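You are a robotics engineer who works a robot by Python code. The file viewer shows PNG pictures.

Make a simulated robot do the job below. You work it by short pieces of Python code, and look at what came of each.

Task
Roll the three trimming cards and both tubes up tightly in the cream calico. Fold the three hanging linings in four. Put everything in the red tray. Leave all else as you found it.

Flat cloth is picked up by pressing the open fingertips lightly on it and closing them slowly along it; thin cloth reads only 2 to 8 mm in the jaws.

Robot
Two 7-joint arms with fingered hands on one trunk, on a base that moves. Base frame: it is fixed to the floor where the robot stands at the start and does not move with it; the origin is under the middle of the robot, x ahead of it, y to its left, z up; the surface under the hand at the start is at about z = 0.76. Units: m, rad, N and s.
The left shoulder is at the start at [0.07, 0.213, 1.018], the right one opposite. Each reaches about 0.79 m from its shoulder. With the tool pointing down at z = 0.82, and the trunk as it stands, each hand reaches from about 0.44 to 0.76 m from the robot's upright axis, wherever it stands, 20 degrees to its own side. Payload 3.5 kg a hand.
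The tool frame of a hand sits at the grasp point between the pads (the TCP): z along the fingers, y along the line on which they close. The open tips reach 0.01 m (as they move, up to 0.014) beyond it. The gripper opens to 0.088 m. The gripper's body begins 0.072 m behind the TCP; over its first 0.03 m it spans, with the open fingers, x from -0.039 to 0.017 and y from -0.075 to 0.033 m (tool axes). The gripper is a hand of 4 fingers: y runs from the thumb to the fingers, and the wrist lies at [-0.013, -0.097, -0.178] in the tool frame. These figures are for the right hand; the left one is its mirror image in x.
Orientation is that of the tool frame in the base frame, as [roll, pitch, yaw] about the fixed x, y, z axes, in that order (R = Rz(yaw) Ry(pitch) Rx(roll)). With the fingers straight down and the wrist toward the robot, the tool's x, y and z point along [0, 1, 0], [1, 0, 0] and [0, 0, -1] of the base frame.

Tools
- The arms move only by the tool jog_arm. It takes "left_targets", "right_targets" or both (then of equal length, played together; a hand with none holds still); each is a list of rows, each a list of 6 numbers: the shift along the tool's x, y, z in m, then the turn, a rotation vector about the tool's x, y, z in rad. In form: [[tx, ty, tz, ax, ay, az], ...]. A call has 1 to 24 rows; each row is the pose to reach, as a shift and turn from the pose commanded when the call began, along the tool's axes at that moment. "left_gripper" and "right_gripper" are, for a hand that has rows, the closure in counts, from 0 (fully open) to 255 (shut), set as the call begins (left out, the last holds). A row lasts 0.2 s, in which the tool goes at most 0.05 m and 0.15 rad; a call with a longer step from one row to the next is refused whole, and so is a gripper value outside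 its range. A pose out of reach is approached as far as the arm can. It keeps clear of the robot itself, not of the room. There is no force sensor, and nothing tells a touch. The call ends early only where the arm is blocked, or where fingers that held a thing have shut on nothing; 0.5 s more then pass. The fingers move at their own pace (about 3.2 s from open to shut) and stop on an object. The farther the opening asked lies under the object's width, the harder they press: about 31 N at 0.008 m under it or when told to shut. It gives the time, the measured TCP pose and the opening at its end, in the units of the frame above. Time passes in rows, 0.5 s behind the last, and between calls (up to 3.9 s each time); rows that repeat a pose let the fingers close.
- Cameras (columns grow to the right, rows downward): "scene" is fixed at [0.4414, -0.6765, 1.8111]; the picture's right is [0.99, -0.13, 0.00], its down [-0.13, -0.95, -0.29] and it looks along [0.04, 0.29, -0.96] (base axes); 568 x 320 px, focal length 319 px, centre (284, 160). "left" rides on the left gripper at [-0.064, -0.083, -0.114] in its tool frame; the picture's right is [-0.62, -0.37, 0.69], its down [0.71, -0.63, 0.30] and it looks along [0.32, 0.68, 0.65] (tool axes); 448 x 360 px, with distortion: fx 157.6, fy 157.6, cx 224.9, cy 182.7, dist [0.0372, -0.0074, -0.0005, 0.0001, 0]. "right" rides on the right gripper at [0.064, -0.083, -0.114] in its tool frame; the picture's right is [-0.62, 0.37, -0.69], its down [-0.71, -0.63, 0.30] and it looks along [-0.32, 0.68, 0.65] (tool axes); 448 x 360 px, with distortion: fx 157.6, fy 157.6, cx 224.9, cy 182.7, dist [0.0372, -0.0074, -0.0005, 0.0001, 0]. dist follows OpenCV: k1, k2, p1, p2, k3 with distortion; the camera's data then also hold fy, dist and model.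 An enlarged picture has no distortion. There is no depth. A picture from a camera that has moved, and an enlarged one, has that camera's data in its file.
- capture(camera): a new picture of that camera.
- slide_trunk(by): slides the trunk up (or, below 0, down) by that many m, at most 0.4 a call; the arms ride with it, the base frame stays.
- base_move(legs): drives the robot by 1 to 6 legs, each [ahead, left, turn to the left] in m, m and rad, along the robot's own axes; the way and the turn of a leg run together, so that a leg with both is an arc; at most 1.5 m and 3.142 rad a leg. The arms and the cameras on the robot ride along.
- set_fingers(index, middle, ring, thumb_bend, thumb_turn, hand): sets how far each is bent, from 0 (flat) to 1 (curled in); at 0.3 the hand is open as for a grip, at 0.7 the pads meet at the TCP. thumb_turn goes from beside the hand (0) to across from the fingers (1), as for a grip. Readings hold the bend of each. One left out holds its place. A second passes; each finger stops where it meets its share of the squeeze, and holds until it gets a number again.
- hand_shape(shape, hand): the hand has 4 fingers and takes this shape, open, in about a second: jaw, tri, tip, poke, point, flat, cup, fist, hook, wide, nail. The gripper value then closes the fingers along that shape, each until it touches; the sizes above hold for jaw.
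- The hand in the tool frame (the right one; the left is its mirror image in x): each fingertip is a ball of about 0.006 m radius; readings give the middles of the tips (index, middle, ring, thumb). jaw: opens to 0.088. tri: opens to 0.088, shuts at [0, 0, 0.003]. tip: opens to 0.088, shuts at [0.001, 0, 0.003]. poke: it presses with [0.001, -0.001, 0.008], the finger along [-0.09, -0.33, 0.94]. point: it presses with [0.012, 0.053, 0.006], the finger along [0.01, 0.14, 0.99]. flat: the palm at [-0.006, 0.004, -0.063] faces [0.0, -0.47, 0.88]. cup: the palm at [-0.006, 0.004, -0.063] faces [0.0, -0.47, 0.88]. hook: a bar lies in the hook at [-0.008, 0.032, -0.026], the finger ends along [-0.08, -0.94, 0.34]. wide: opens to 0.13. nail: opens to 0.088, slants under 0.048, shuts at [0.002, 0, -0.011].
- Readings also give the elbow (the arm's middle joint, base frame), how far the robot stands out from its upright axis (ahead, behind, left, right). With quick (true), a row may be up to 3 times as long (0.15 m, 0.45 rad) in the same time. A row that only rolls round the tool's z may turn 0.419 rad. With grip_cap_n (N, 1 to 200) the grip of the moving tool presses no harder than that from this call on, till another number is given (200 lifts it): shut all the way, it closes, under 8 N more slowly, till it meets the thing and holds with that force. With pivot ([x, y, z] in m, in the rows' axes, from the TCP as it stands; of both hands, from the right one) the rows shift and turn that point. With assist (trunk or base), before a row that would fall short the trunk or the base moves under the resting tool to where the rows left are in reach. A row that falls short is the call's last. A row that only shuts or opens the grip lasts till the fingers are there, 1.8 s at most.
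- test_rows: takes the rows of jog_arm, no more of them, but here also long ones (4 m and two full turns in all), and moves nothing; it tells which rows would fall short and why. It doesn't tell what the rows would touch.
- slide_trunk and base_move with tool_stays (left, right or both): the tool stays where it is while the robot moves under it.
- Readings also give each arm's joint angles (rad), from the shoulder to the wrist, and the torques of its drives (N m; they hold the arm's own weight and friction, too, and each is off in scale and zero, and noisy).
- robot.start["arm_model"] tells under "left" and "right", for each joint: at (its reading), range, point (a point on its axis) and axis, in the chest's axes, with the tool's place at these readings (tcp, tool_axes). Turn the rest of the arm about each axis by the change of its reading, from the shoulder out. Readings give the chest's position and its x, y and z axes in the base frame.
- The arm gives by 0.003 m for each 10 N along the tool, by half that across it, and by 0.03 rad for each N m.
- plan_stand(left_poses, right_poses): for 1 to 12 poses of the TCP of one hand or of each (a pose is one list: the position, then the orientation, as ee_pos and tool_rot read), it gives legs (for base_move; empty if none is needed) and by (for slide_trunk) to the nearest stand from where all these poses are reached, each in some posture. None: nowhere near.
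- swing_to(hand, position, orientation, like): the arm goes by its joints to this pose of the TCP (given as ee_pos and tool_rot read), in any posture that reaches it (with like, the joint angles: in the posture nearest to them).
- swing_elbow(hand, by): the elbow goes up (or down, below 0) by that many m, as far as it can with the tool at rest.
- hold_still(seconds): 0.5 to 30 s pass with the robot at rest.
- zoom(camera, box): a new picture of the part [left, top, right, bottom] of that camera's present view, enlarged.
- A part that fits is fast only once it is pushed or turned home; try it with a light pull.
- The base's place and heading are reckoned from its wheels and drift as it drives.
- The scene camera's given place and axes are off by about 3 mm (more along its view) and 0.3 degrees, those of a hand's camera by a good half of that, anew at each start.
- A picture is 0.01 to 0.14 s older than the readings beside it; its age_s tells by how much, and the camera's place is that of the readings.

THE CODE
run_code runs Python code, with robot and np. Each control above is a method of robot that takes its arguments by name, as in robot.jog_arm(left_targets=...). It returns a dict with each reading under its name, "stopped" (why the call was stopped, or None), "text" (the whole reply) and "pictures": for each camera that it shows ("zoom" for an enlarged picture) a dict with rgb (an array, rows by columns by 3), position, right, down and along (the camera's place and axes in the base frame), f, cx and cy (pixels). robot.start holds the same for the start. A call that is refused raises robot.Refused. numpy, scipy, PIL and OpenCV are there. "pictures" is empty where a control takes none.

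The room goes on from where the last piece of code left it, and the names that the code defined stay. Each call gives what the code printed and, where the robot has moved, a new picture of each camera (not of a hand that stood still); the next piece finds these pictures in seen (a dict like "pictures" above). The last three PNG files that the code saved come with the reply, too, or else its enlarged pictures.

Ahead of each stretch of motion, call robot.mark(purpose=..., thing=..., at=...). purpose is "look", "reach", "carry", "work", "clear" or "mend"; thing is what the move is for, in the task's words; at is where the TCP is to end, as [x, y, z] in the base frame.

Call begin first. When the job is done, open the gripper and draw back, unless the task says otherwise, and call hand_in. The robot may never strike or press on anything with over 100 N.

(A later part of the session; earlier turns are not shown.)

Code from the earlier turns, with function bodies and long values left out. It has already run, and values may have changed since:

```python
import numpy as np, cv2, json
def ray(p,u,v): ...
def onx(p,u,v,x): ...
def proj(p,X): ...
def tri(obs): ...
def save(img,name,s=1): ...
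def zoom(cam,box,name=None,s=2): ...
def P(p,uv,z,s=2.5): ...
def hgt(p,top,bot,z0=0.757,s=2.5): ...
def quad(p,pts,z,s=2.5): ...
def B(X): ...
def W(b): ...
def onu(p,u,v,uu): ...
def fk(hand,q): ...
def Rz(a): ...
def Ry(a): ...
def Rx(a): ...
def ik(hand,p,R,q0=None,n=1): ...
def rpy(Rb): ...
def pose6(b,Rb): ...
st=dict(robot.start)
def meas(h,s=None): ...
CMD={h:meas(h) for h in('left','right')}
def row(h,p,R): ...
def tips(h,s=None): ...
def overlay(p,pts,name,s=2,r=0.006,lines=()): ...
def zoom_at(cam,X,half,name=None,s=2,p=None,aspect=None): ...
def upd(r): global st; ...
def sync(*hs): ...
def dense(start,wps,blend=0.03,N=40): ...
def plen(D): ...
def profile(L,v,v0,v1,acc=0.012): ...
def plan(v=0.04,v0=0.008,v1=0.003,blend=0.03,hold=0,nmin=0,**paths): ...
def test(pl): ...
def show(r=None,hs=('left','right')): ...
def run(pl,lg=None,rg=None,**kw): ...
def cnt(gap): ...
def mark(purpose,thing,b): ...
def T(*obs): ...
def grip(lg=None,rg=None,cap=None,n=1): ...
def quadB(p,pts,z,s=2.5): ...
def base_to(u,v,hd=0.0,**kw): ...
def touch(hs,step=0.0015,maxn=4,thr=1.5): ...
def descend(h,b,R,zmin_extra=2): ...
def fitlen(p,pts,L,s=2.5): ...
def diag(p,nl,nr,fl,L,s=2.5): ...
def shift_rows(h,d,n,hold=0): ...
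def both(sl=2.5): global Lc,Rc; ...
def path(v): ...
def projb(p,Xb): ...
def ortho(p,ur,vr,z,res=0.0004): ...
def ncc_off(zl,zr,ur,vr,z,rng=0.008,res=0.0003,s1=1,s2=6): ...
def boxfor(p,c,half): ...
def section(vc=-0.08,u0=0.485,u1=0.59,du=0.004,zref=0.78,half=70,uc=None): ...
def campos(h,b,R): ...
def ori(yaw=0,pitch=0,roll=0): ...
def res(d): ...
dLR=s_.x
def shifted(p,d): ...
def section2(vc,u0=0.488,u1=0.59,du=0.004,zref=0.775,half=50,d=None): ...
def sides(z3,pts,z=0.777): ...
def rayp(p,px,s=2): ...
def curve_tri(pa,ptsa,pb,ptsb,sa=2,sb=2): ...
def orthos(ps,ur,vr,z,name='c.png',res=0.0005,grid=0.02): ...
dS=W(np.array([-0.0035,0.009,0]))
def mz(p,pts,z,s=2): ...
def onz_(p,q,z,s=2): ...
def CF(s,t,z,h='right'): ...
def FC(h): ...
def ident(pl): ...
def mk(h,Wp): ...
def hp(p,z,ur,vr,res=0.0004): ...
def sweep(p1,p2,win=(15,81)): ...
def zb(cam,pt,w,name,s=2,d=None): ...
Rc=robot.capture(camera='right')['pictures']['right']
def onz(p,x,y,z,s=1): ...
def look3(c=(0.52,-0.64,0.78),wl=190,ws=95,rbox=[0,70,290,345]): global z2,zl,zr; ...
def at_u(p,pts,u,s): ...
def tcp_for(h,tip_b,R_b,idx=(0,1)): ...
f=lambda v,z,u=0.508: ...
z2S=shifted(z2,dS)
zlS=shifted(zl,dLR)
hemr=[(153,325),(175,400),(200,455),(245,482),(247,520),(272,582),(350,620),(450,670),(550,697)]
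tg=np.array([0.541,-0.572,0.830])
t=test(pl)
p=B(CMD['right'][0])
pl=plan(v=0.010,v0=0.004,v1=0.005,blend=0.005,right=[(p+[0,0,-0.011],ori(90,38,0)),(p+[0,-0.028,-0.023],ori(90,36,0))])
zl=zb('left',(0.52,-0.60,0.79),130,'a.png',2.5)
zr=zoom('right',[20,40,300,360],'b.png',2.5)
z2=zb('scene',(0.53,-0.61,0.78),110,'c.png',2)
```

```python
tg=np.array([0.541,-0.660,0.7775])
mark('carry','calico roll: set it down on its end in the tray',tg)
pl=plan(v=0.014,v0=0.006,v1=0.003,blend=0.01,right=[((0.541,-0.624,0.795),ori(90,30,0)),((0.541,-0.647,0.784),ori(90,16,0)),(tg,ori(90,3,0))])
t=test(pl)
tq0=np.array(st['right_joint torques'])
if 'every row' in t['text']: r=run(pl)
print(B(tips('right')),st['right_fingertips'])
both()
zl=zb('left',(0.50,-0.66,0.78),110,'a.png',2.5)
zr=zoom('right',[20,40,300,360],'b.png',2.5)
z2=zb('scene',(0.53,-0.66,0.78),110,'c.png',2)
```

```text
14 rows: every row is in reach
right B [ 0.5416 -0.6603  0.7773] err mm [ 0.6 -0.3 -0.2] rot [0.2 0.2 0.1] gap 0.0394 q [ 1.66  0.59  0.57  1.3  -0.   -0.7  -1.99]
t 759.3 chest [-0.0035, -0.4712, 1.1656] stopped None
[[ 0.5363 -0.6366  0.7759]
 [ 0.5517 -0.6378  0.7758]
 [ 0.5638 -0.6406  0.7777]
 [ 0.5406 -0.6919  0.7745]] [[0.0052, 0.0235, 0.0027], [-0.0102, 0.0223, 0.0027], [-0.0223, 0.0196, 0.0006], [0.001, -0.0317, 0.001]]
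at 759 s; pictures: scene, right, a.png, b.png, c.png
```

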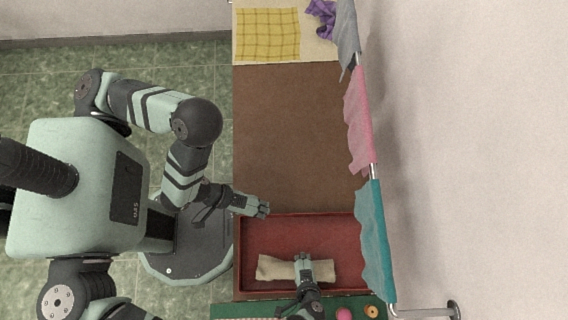

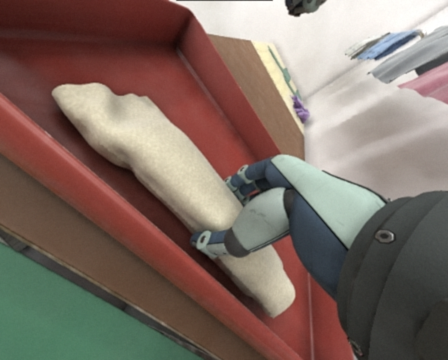

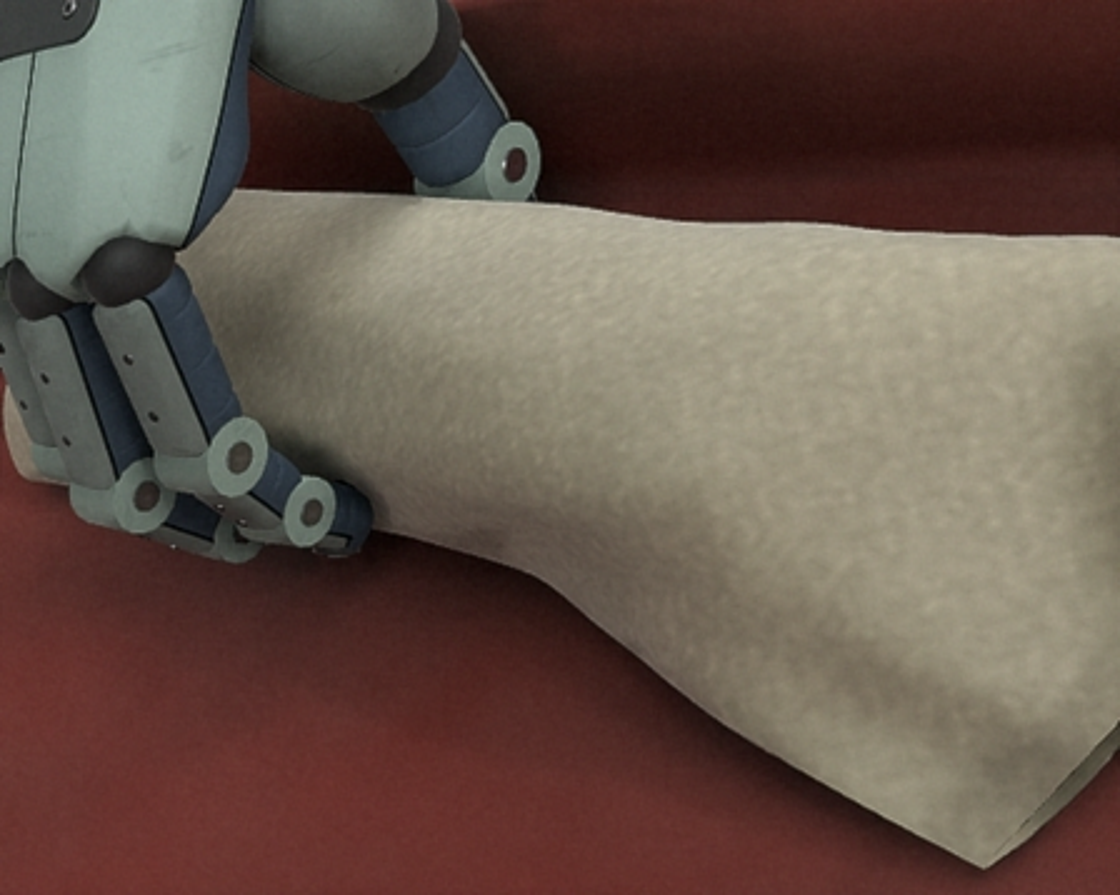

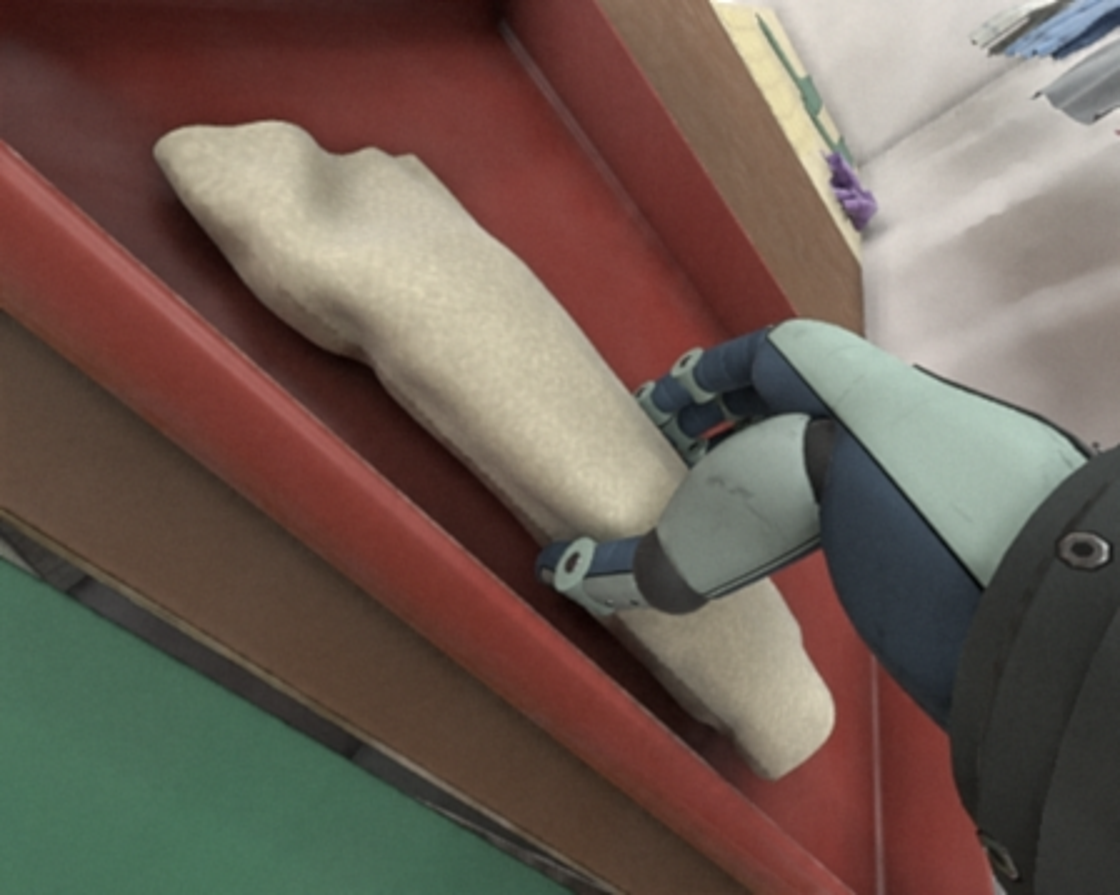

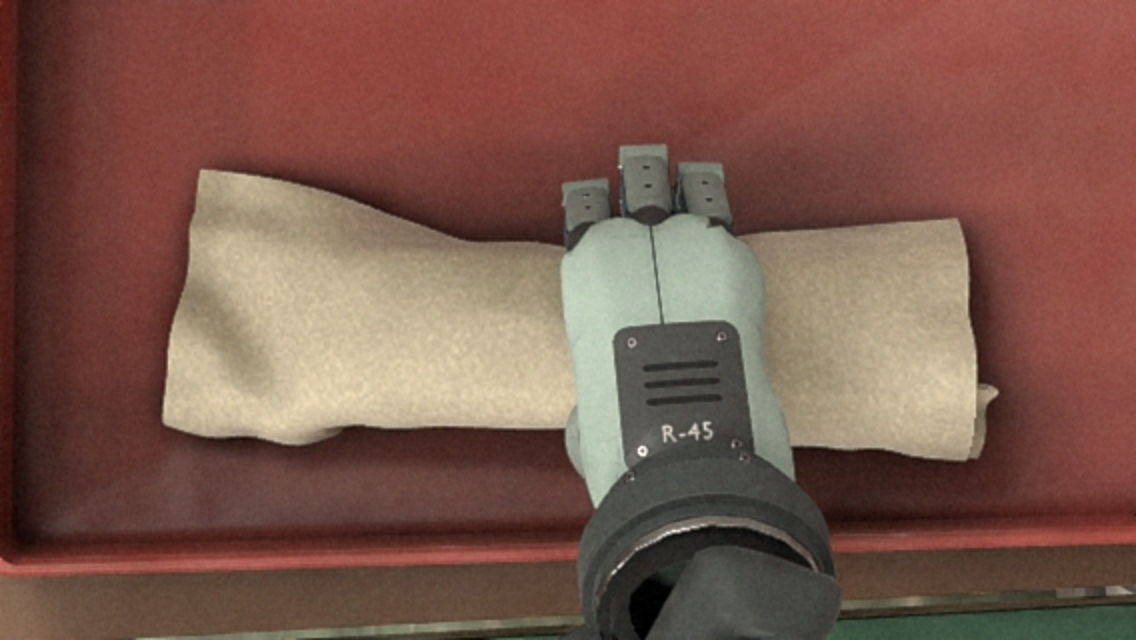

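```python
z2S=shifted(z2,dS)
for q in [(202,170),(330,194),(465,240),(555,245),(760,233),(955,219)]: print('L',q,np.round(onz(z2S,*q,0.772,2),4))
for q in [(165,420),(300,445),(400,425),(555,429),(800,447),(965,460)]: print('R',q,np.round(onz(z2S,*q,0.787,2),4))
for q in [(100,548),(500,537),(900,524)]: print('wall',np.round(onz(z2S,*q,0.78,2),4))
zl=zb('left',(0.41,-0.66,0.78),70,'a.png',2.5)
```

```text
L (202, 170) [ 0.418 -0.612  0.772]
L (330, 194) [ 0.457 -0.621  0.772]
L (465, 240) [ 0.497 -0.636  0.772]
L (555, 245) [ 0.524 -0.639  0.772]
L (760, 233) [ 0.586 -0.638  0.772]
L (955, 219) [ 0.644 -0.637  0.772]
R (165, 420) [ 0.407 -0.682  0.787]
R (300, 445) [ 0.446 -0.691  0.787]
R (400, 425) [ 0.475 -0.687  0.787]
R (555, 429) [ 0.52  -0.69   0.787]
R (800, 447) [ 0.591 -0.698  0.787]
R (965, 460) [ 0.639 -0.704  0.787]
wall [ 0.387 -0.716  0.78 ]
wall [ 0.503 -0.719  0.78 ]
wall [ 0.62  -0.721  0.78 ]
at 759 s; pictures: a.png
```

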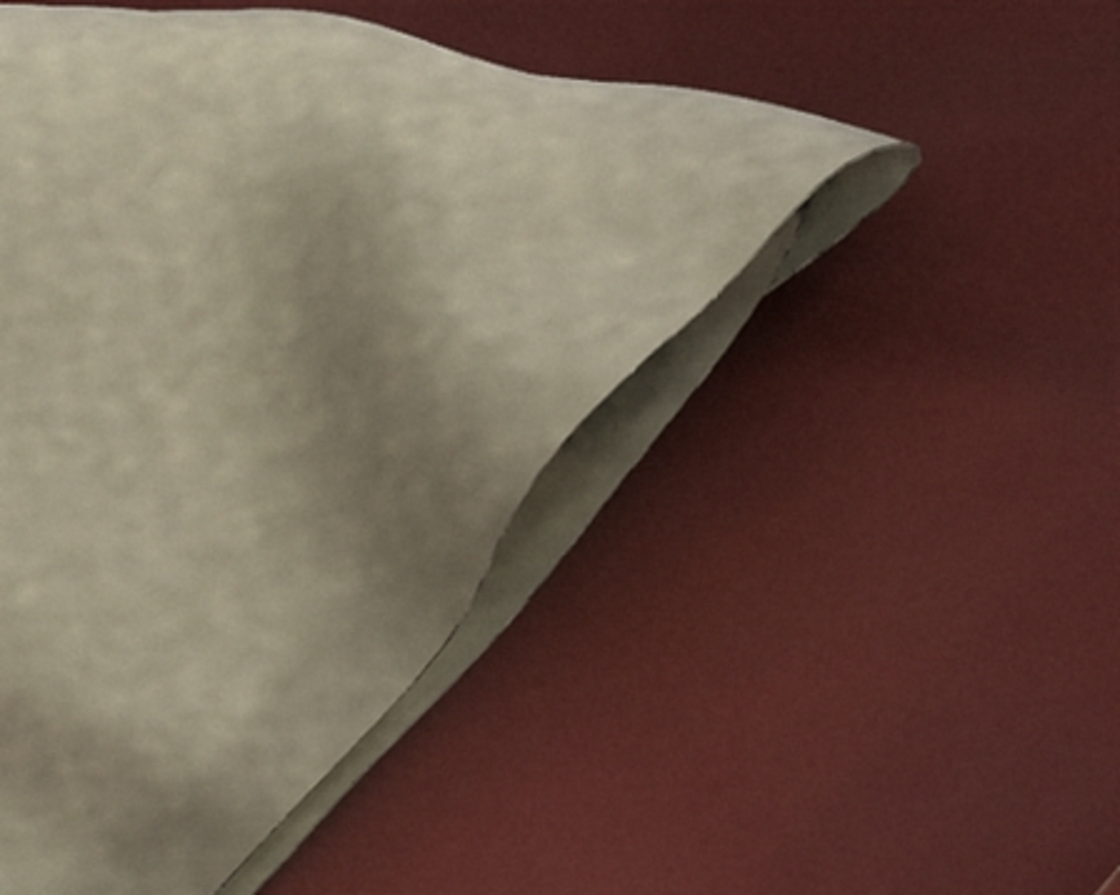

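```python
p=B(CMD['right'][0])
pl=plan(v=0.006,v0=0.004,v1=0.002,right=[(p+[0,-0.005,-0.0015],ori(95,0,0))])
r=run(pl)
mark('clear','calico roll',p+[0,-0.005,0.06])
r=grip(rg=cnt(0.056),n=1)
both()
zr=zoom('right',[20,40,300,360],'b.png',2.5)
z2=zb('scene',(0.53,-0.66,0.78),110,'c.png',2)
```

```text
right B [ 0.5421 -0.6645  0.776 ] err mm [1.1 0.5 0. ] rot [ 0.2 -0.  -0. ] gap 0.0394 q [ 1.69  0.54  0.52  1.27  0.01 -0.74 -2.04]
t 760.8 chest [-0.0033, -0.471, 1.1656] stopped None
right B [ 0.5422 -0.6646  0.7762] err mm [1.2 0.4 0.2] rot [ 0.2 -0.  -0.1] gap 0.0554 q [ 1.69  0.54  0.52  1.27  0.01 -0.74 -2.04]
t 761.8 chest [-0.0035, -0.4712, 1.1656] stopped None
  tips [[0.0048, 0.035, 0.004], [-0.0098, 0.0342, 0.0037], [-0.0232, 0.0346, 0.0], [0.0003, -0.0349, 0.0014]] [0.44, 0.45, 0.45, 0.46, 1.0]
at 762 s; pictures: scene, right, a.png, b.png, c.png
```

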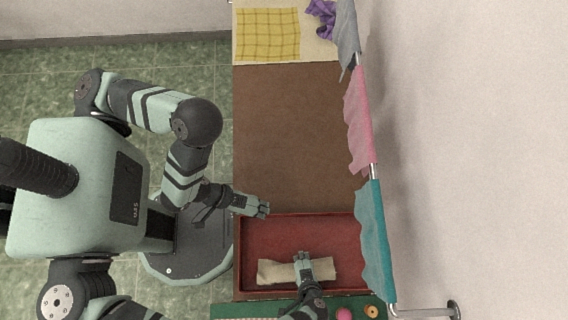

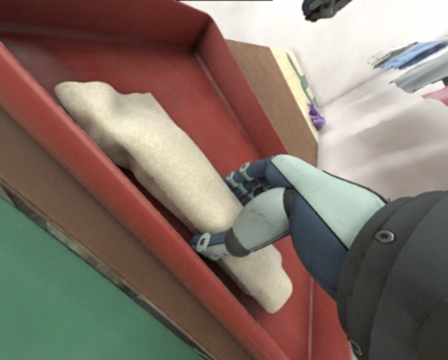

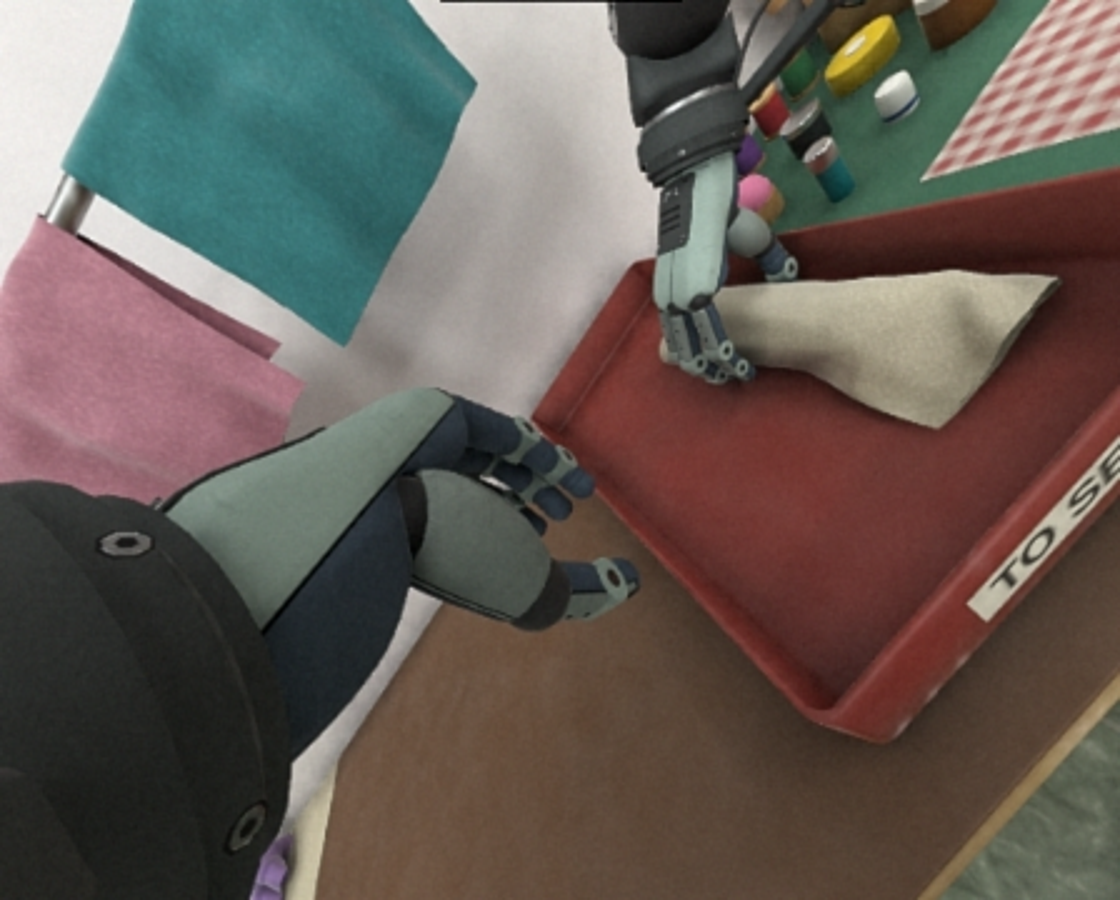

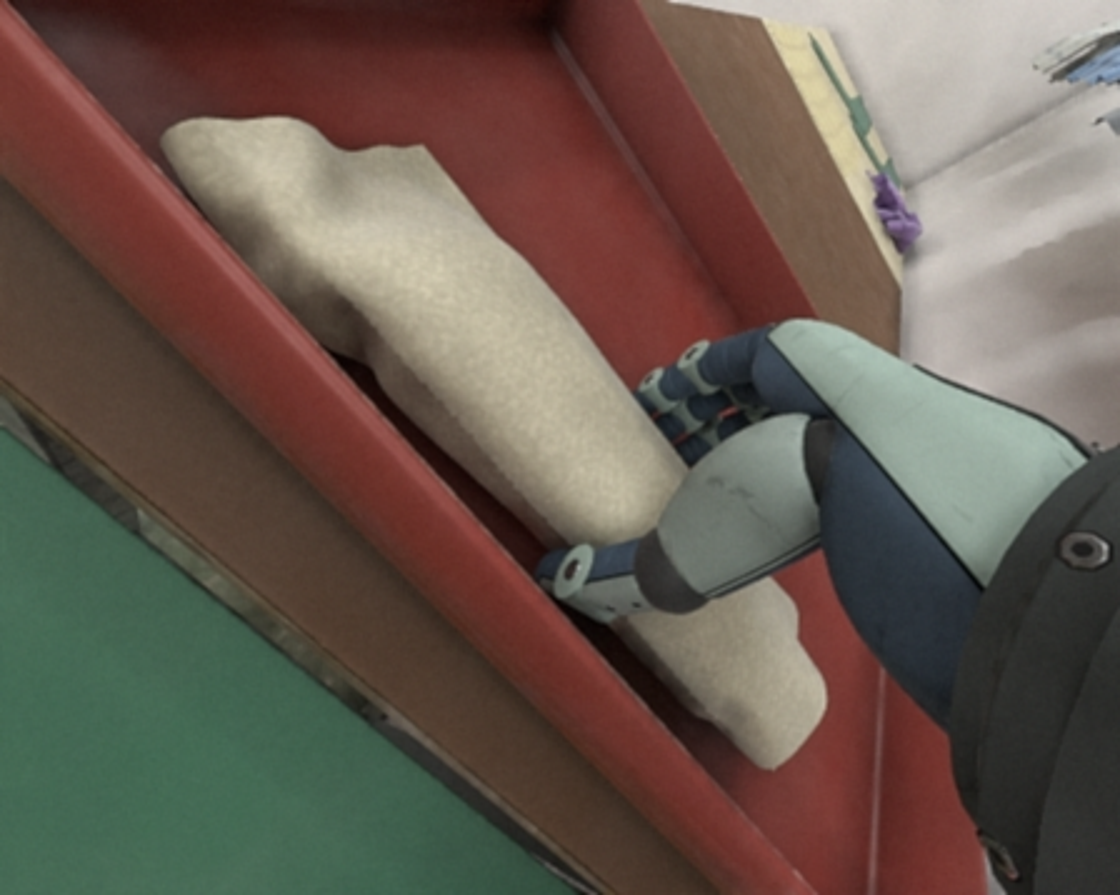

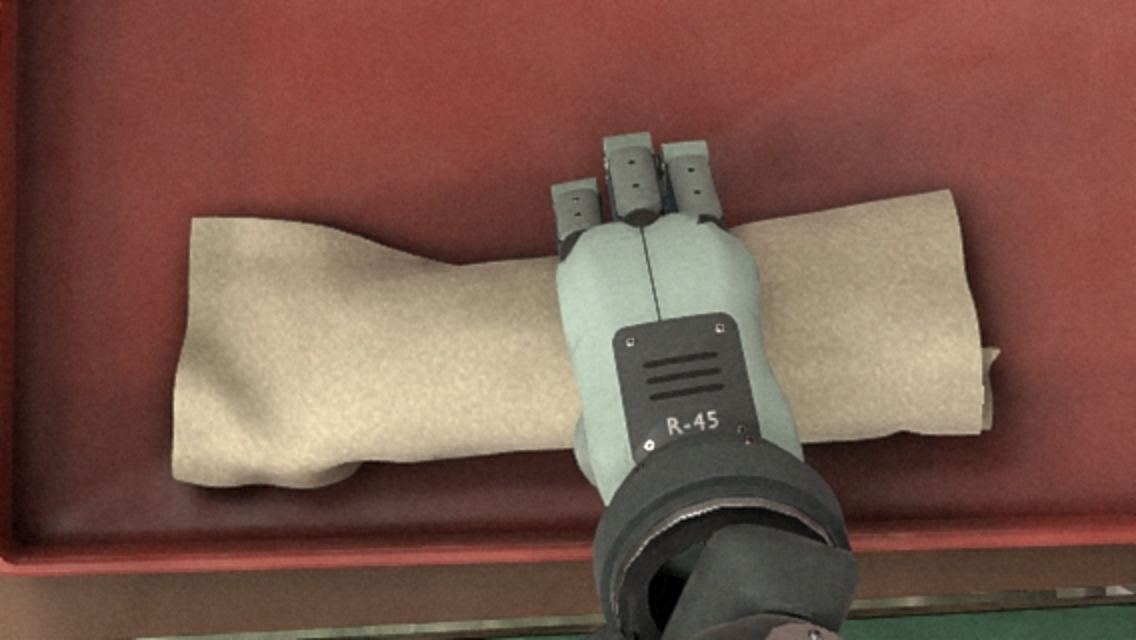

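```python
p=B(CMD['right'][0])
tg=np.array([0.50,-0.60,0.87])
mark('clear','calico roll',tg)
pl=plan(v=0.025,v0=0.002,v1=0.008,blend=0.02,right=[(p+[0,-0.0015,0.002],ori(95,-2,0),0.001),(p+[0,-0.002,0.055],ori(95,-2,0),0.015),(tg,ori(75,0,0))])
pl['right']=[pl['right'][0]]*2+pl['right']
r=run(pl,rg=cnt(0.066))
both()
zl=zb('left',(0.52,-0.66,0.78),150,'a.png',2.5)
zr=zb('right',(0.53,-0.66,0.78),330,'b.png',2.5)
z2=zb('scene',(0.53,-0.66,0.78),110,'c.png',2)
```

```text
right B [ 0.5007 -0.5999  0.8705] err mm [0.7 0.1 0.5] rot [-0.1  0.1  0.1] gap 0.066 q [ 2.01  0.68  0.62  1.86  0.2  -0.27 -1.66]
t 764.4 chest [-0.0039, -0.4707, 1.1644] stopped None
at 764 s; pictures: scene, right, a.png, b.png, c.png
```

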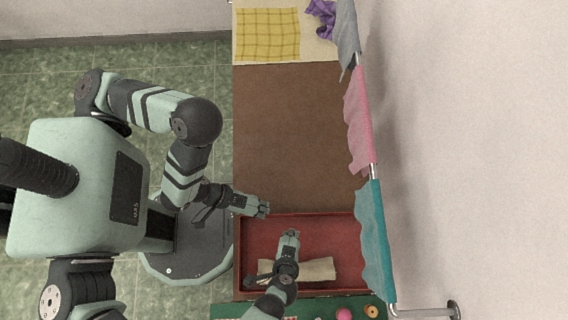

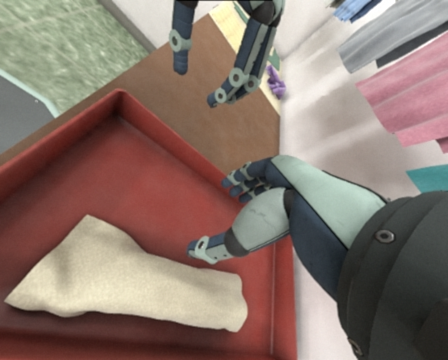

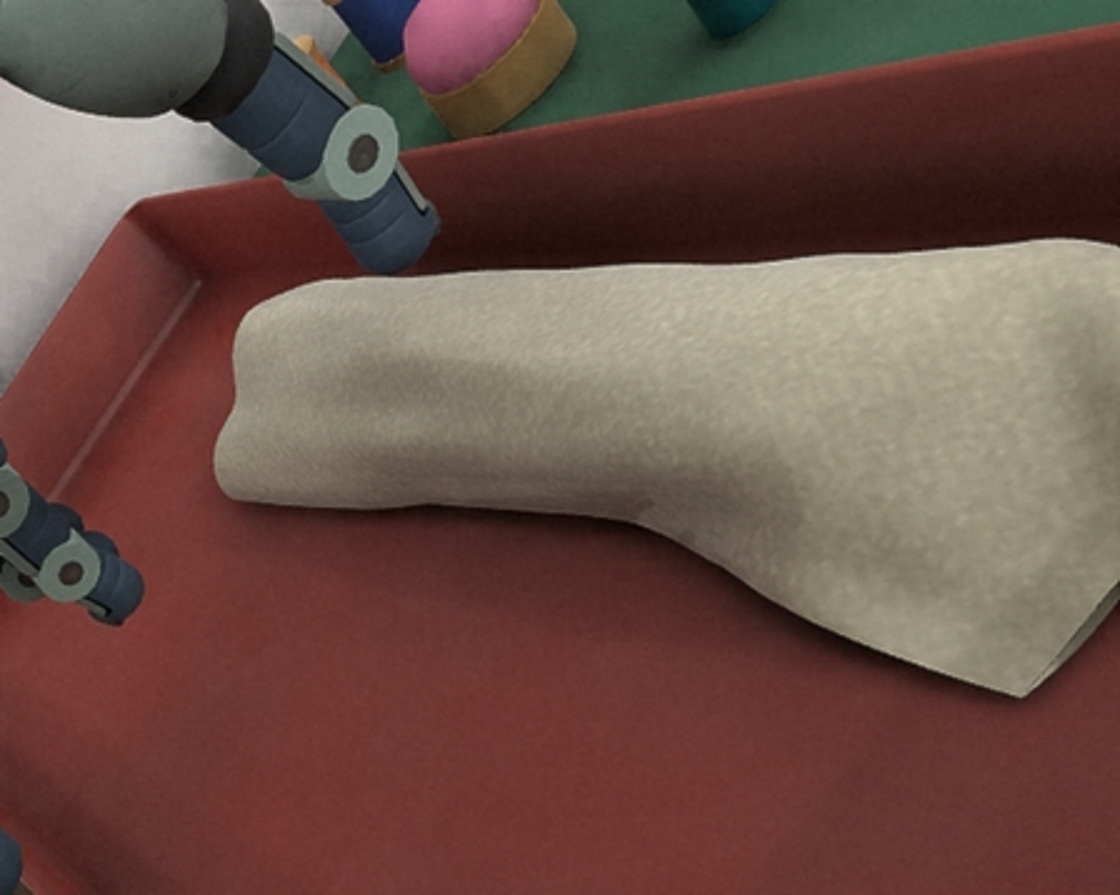

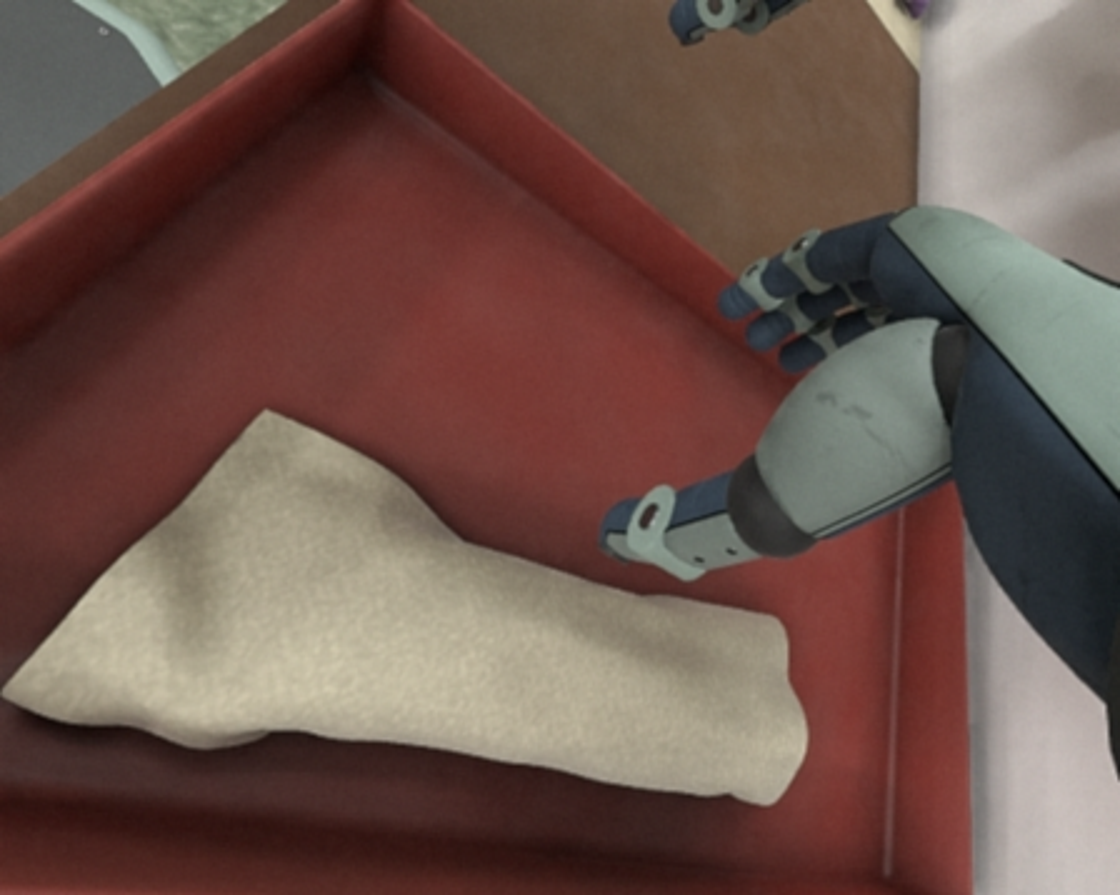

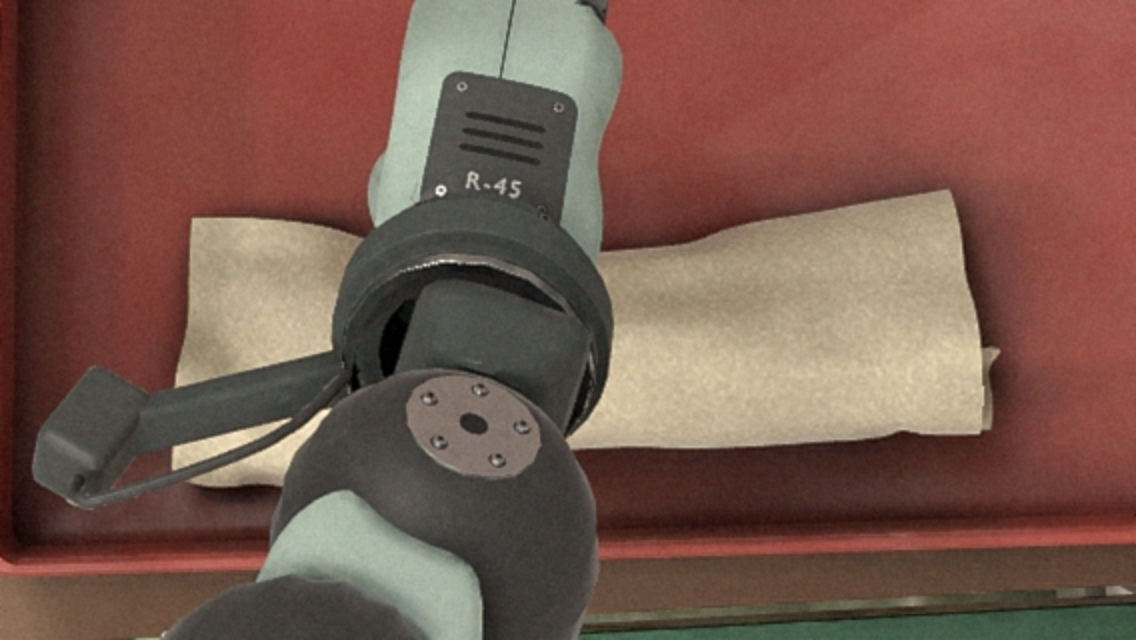

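```python
both()
z2=zoom('scene',[290,40,450,320],'c.png',2)
zl=zoom('left',[0,0,220,210],'a.png',2.5)
zr=zoom('right',[290,0,448,210],'b.png',2.5)
print(robot.start['arm_model']['right'].keys() if isinstance(robot.start['arm_model']['right'],dict) else type(robot.start['arm_model']['right']))
print(robot.start['arm_model']['right'])
```

```text
dict_keys(['at', 'range', 'point', 'axis', 'slides', 'tcp', 'tool_axes'])
{'at': [2.64958, 0.13701, -1.30795, 2.22023, -1.06116, -0.15725, -0.76096], 'range': [[-1.15192, 2.96706], [-0.40143, 2.56563], [-2.56563, 2.56563], [0.03491, 2.51327], [-1.46608, 1.46608], [-2.00713, 2.00713], [-3.00197, 3.00197]], 'point': [[0.0677, -0.144, 0.0005], [0.0677, -0.2115, 0.0006], [0.1089, -0.2234, 0.078], [0.21, -0.2791, 0.2518], [0.1907, -0.4497, 0.1087], [0.2403, -0.4575, 0.0567], [0.2735, -0.4574, 0.0128]], 'axis': [[0.0, -1.0, 0.0014], [0.8825, -0.0007, -0.4703], [0.4659, -0.1353, 0.8744], [0.8689, 0.2568, -0.4232], [-0.4722, 0.6865, -0.553], [-0.5536, -0.7191, -0.42], [0.6036, 0.001, -0.7973]], 'slides': [False, False, False, False, False, False, False], 'tcp': [0.3377, -0.4445, -0.1208], 'tool_axes': [[0.0053, 1.0, 0.0052], [1.0, -0.0053, 0.0022], [0.0022, 0.0052, -1.0]]}
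at 764 s; pictures: c.png, a.png, b.png
```

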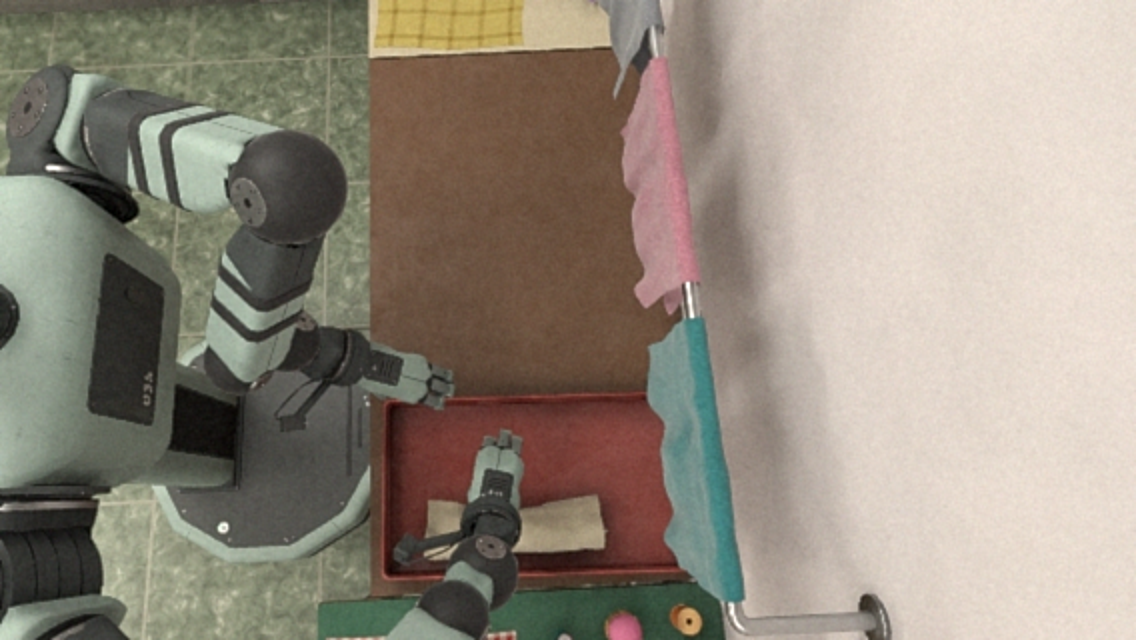

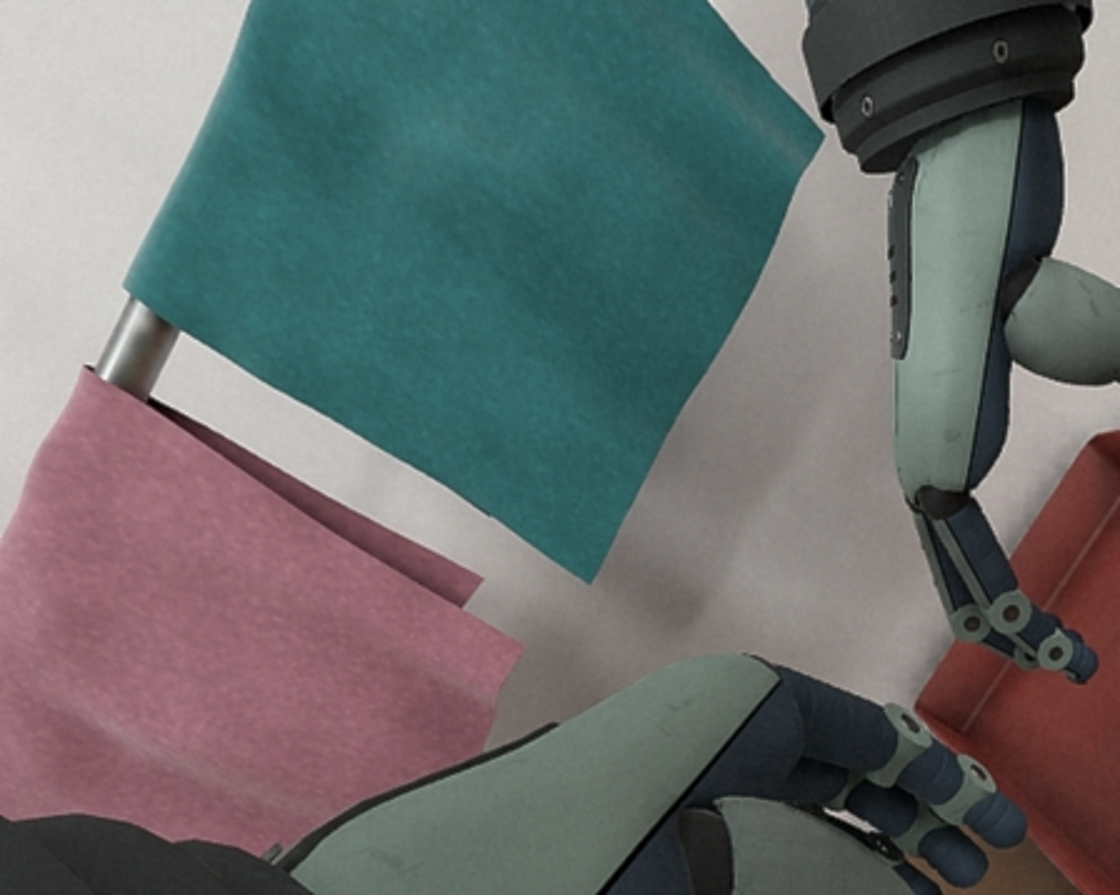

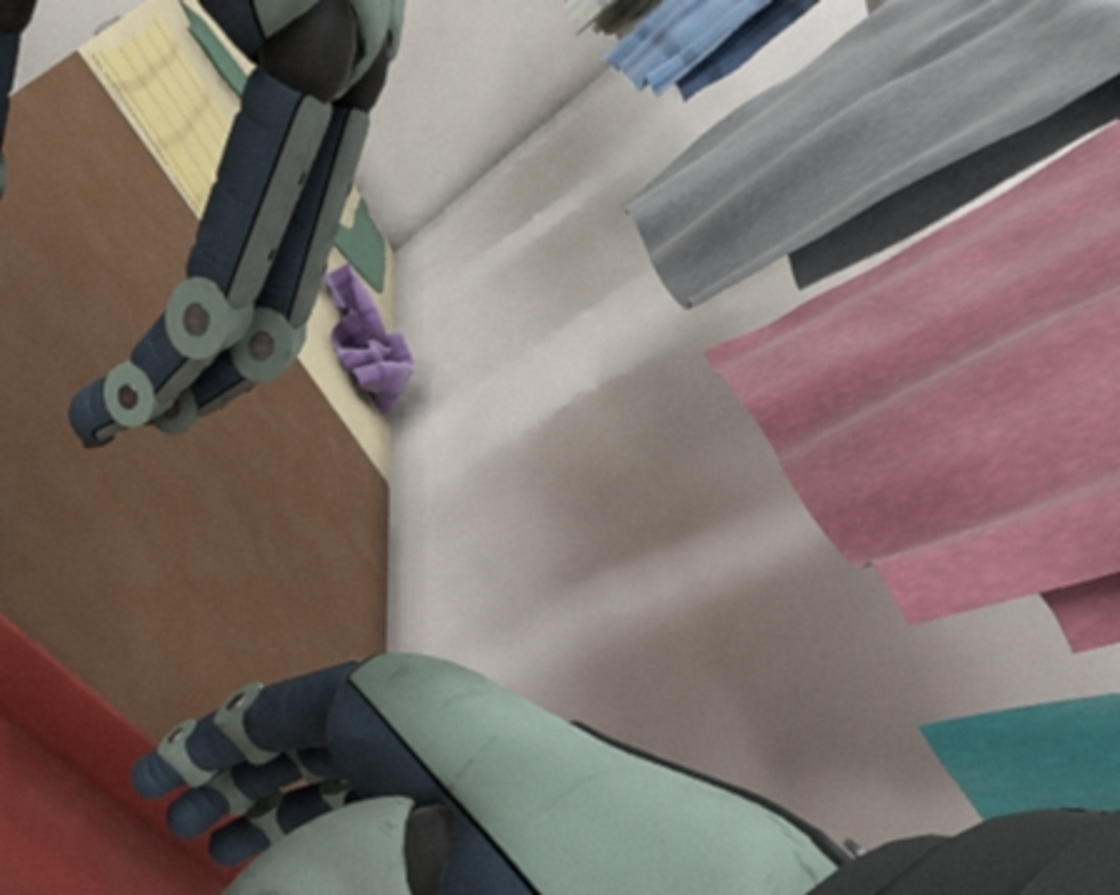

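```python
zlL=zl;zrL=zr
zt=zoom('scene',[335,165,405,315],'c.png',2)
zp=zoom('scene',[330,55,400,185],'a.png',2)
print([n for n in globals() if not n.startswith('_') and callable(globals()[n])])
print({k:(v if not isinstance(v,dict) else '..') for k,v in st.items() if k not in('text','pictures')})
```

```text
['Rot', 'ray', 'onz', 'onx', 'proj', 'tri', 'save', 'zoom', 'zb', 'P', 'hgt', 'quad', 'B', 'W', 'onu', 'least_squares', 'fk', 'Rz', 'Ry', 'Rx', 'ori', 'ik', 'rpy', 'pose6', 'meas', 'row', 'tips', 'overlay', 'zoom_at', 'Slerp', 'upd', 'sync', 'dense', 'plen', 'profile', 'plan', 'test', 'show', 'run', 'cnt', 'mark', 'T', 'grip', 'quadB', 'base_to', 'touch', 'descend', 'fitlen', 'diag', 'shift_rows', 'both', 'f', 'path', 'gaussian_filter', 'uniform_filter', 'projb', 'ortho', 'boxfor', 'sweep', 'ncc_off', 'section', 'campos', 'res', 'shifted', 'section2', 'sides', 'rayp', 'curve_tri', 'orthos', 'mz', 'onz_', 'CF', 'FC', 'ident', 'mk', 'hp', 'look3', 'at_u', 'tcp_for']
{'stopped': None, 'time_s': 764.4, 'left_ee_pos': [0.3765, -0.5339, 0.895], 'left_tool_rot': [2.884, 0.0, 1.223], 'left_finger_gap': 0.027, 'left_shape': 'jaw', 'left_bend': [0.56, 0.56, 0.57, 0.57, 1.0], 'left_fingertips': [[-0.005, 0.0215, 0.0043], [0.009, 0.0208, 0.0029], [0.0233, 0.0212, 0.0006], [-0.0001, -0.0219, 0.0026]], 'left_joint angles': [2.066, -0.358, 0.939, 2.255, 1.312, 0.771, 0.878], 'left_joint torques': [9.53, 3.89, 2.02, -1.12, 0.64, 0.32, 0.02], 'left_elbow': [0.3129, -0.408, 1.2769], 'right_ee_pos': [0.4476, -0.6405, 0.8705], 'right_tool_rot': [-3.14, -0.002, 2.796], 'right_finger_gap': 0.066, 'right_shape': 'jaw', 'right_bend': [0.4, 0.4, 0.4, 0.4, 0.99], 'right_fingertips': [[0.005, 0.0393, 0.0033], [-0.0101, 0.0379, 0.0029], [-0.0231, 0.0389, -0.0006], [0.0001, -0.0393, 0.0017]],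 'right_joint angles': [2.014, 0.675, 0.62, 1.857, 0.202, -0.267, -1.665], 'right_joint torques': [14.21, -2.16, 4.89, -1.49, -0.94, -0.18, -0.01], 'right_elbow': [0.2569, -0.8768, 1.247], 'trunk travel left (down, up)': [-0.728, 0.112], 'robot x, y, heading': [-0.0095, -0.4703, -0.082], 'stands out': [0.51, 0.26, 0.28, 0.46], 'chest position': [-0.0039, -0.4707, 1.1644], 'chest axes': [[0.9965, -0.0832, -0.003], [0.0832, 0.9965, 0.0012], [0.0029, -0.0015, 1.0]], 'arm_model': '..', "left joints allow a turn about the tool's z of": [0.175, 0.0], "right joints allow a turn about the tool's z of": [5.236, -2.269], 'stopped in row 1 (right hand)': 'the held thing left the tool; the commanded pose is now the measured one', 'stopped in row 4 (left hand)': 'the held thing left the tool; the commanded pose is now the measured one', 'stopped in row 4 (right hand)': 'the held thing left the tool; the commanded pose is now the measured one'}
at 764 s; pictures: c.png, a.png
```

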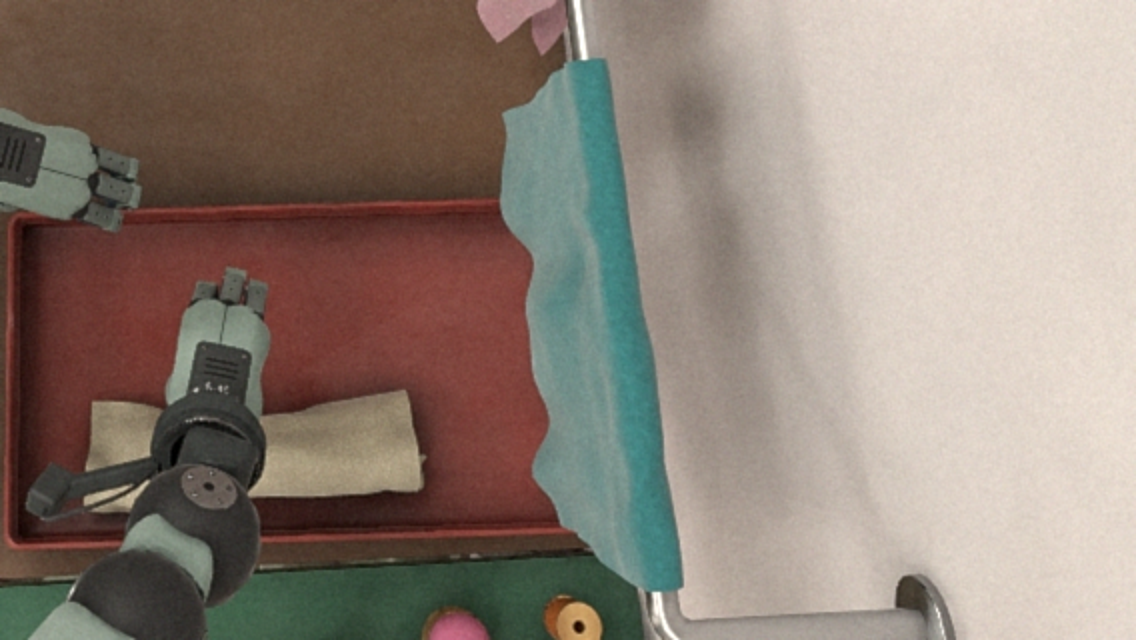

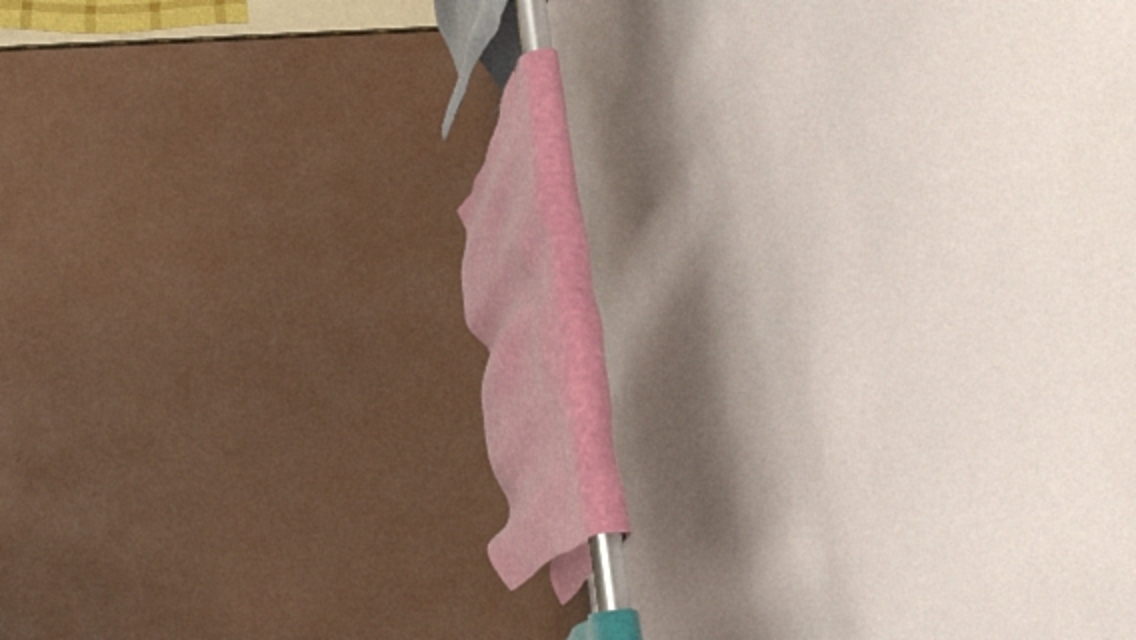

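```python
ztS=shifted(zt,dS);zpS=shifted(zp,dS);zlS=shifted(zlL,dLR)
print('teal L',T((ztS,503,113,2),(zlS,592,584,2.5),(zrL,920,727,2.5)))
print('teal R',T((ztS,561,524,2),(zlS,825,135,2.5)))
print('teal R bump',T((ztS,533,470,2),(zlS,798,182,2.5)))
print('pink R',T((zpS,513,590,2),(zlS,522,648,2.5),(zrL,910,625,2.5)))
print('pink R back',T((zpS,563,604,2),(zlS,484,580,2.5),(zrL,1073,652,2.5)))
print('pink L',T((zpS,457,210,2),(zrL,706,352,2.5)))
print('grey R',T((zpS,444,138,2),(zrL,690,308,2.5)))
print('rail teal L',T((ztS,590,60,2),(zlS,135,293,2.5)),'pink R',T((zpS,608,534,2),(zlS,95,372,2.5)))
```

```text
teal L (array([ 0.6812, -0.4781,  1.0155]), array([0.0037, 0.0037, 0.0017]))
teal R (array([ 0.683 , -0.7032,  1.0262]), array([0.0025, 0.0025]))
teal R bump (array([ 0.6715, -0.6758,  1.025 ]), array([0.0029, 0.0029]))
pink R (array([ 0.6815, -0.4362,  1.0264]), array([0.0028, 0.0027, 0.0024]))
pink R back (array([ 0.6985, -0.4522,  1.0552]), array([0.0033, 0.0032, 0.0022]))
pink L (array([ 0.6795, -0.2121,  1.0163]), array([0.0042, 0.0042]))
grey R (array([ 0.6761, -0.1678,  1.0194]), array([0.0042, 0.0042]))
rail teal L (array([ 0.6844, -0.4873,  1.1877]), array([0.0031, 0.0031])) pink R (array([ 0.6846, -0.4544,  1.1882]), array([0.0028, 0.0028]))
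at 764 s; pictures: none, as the robot has not moved
```

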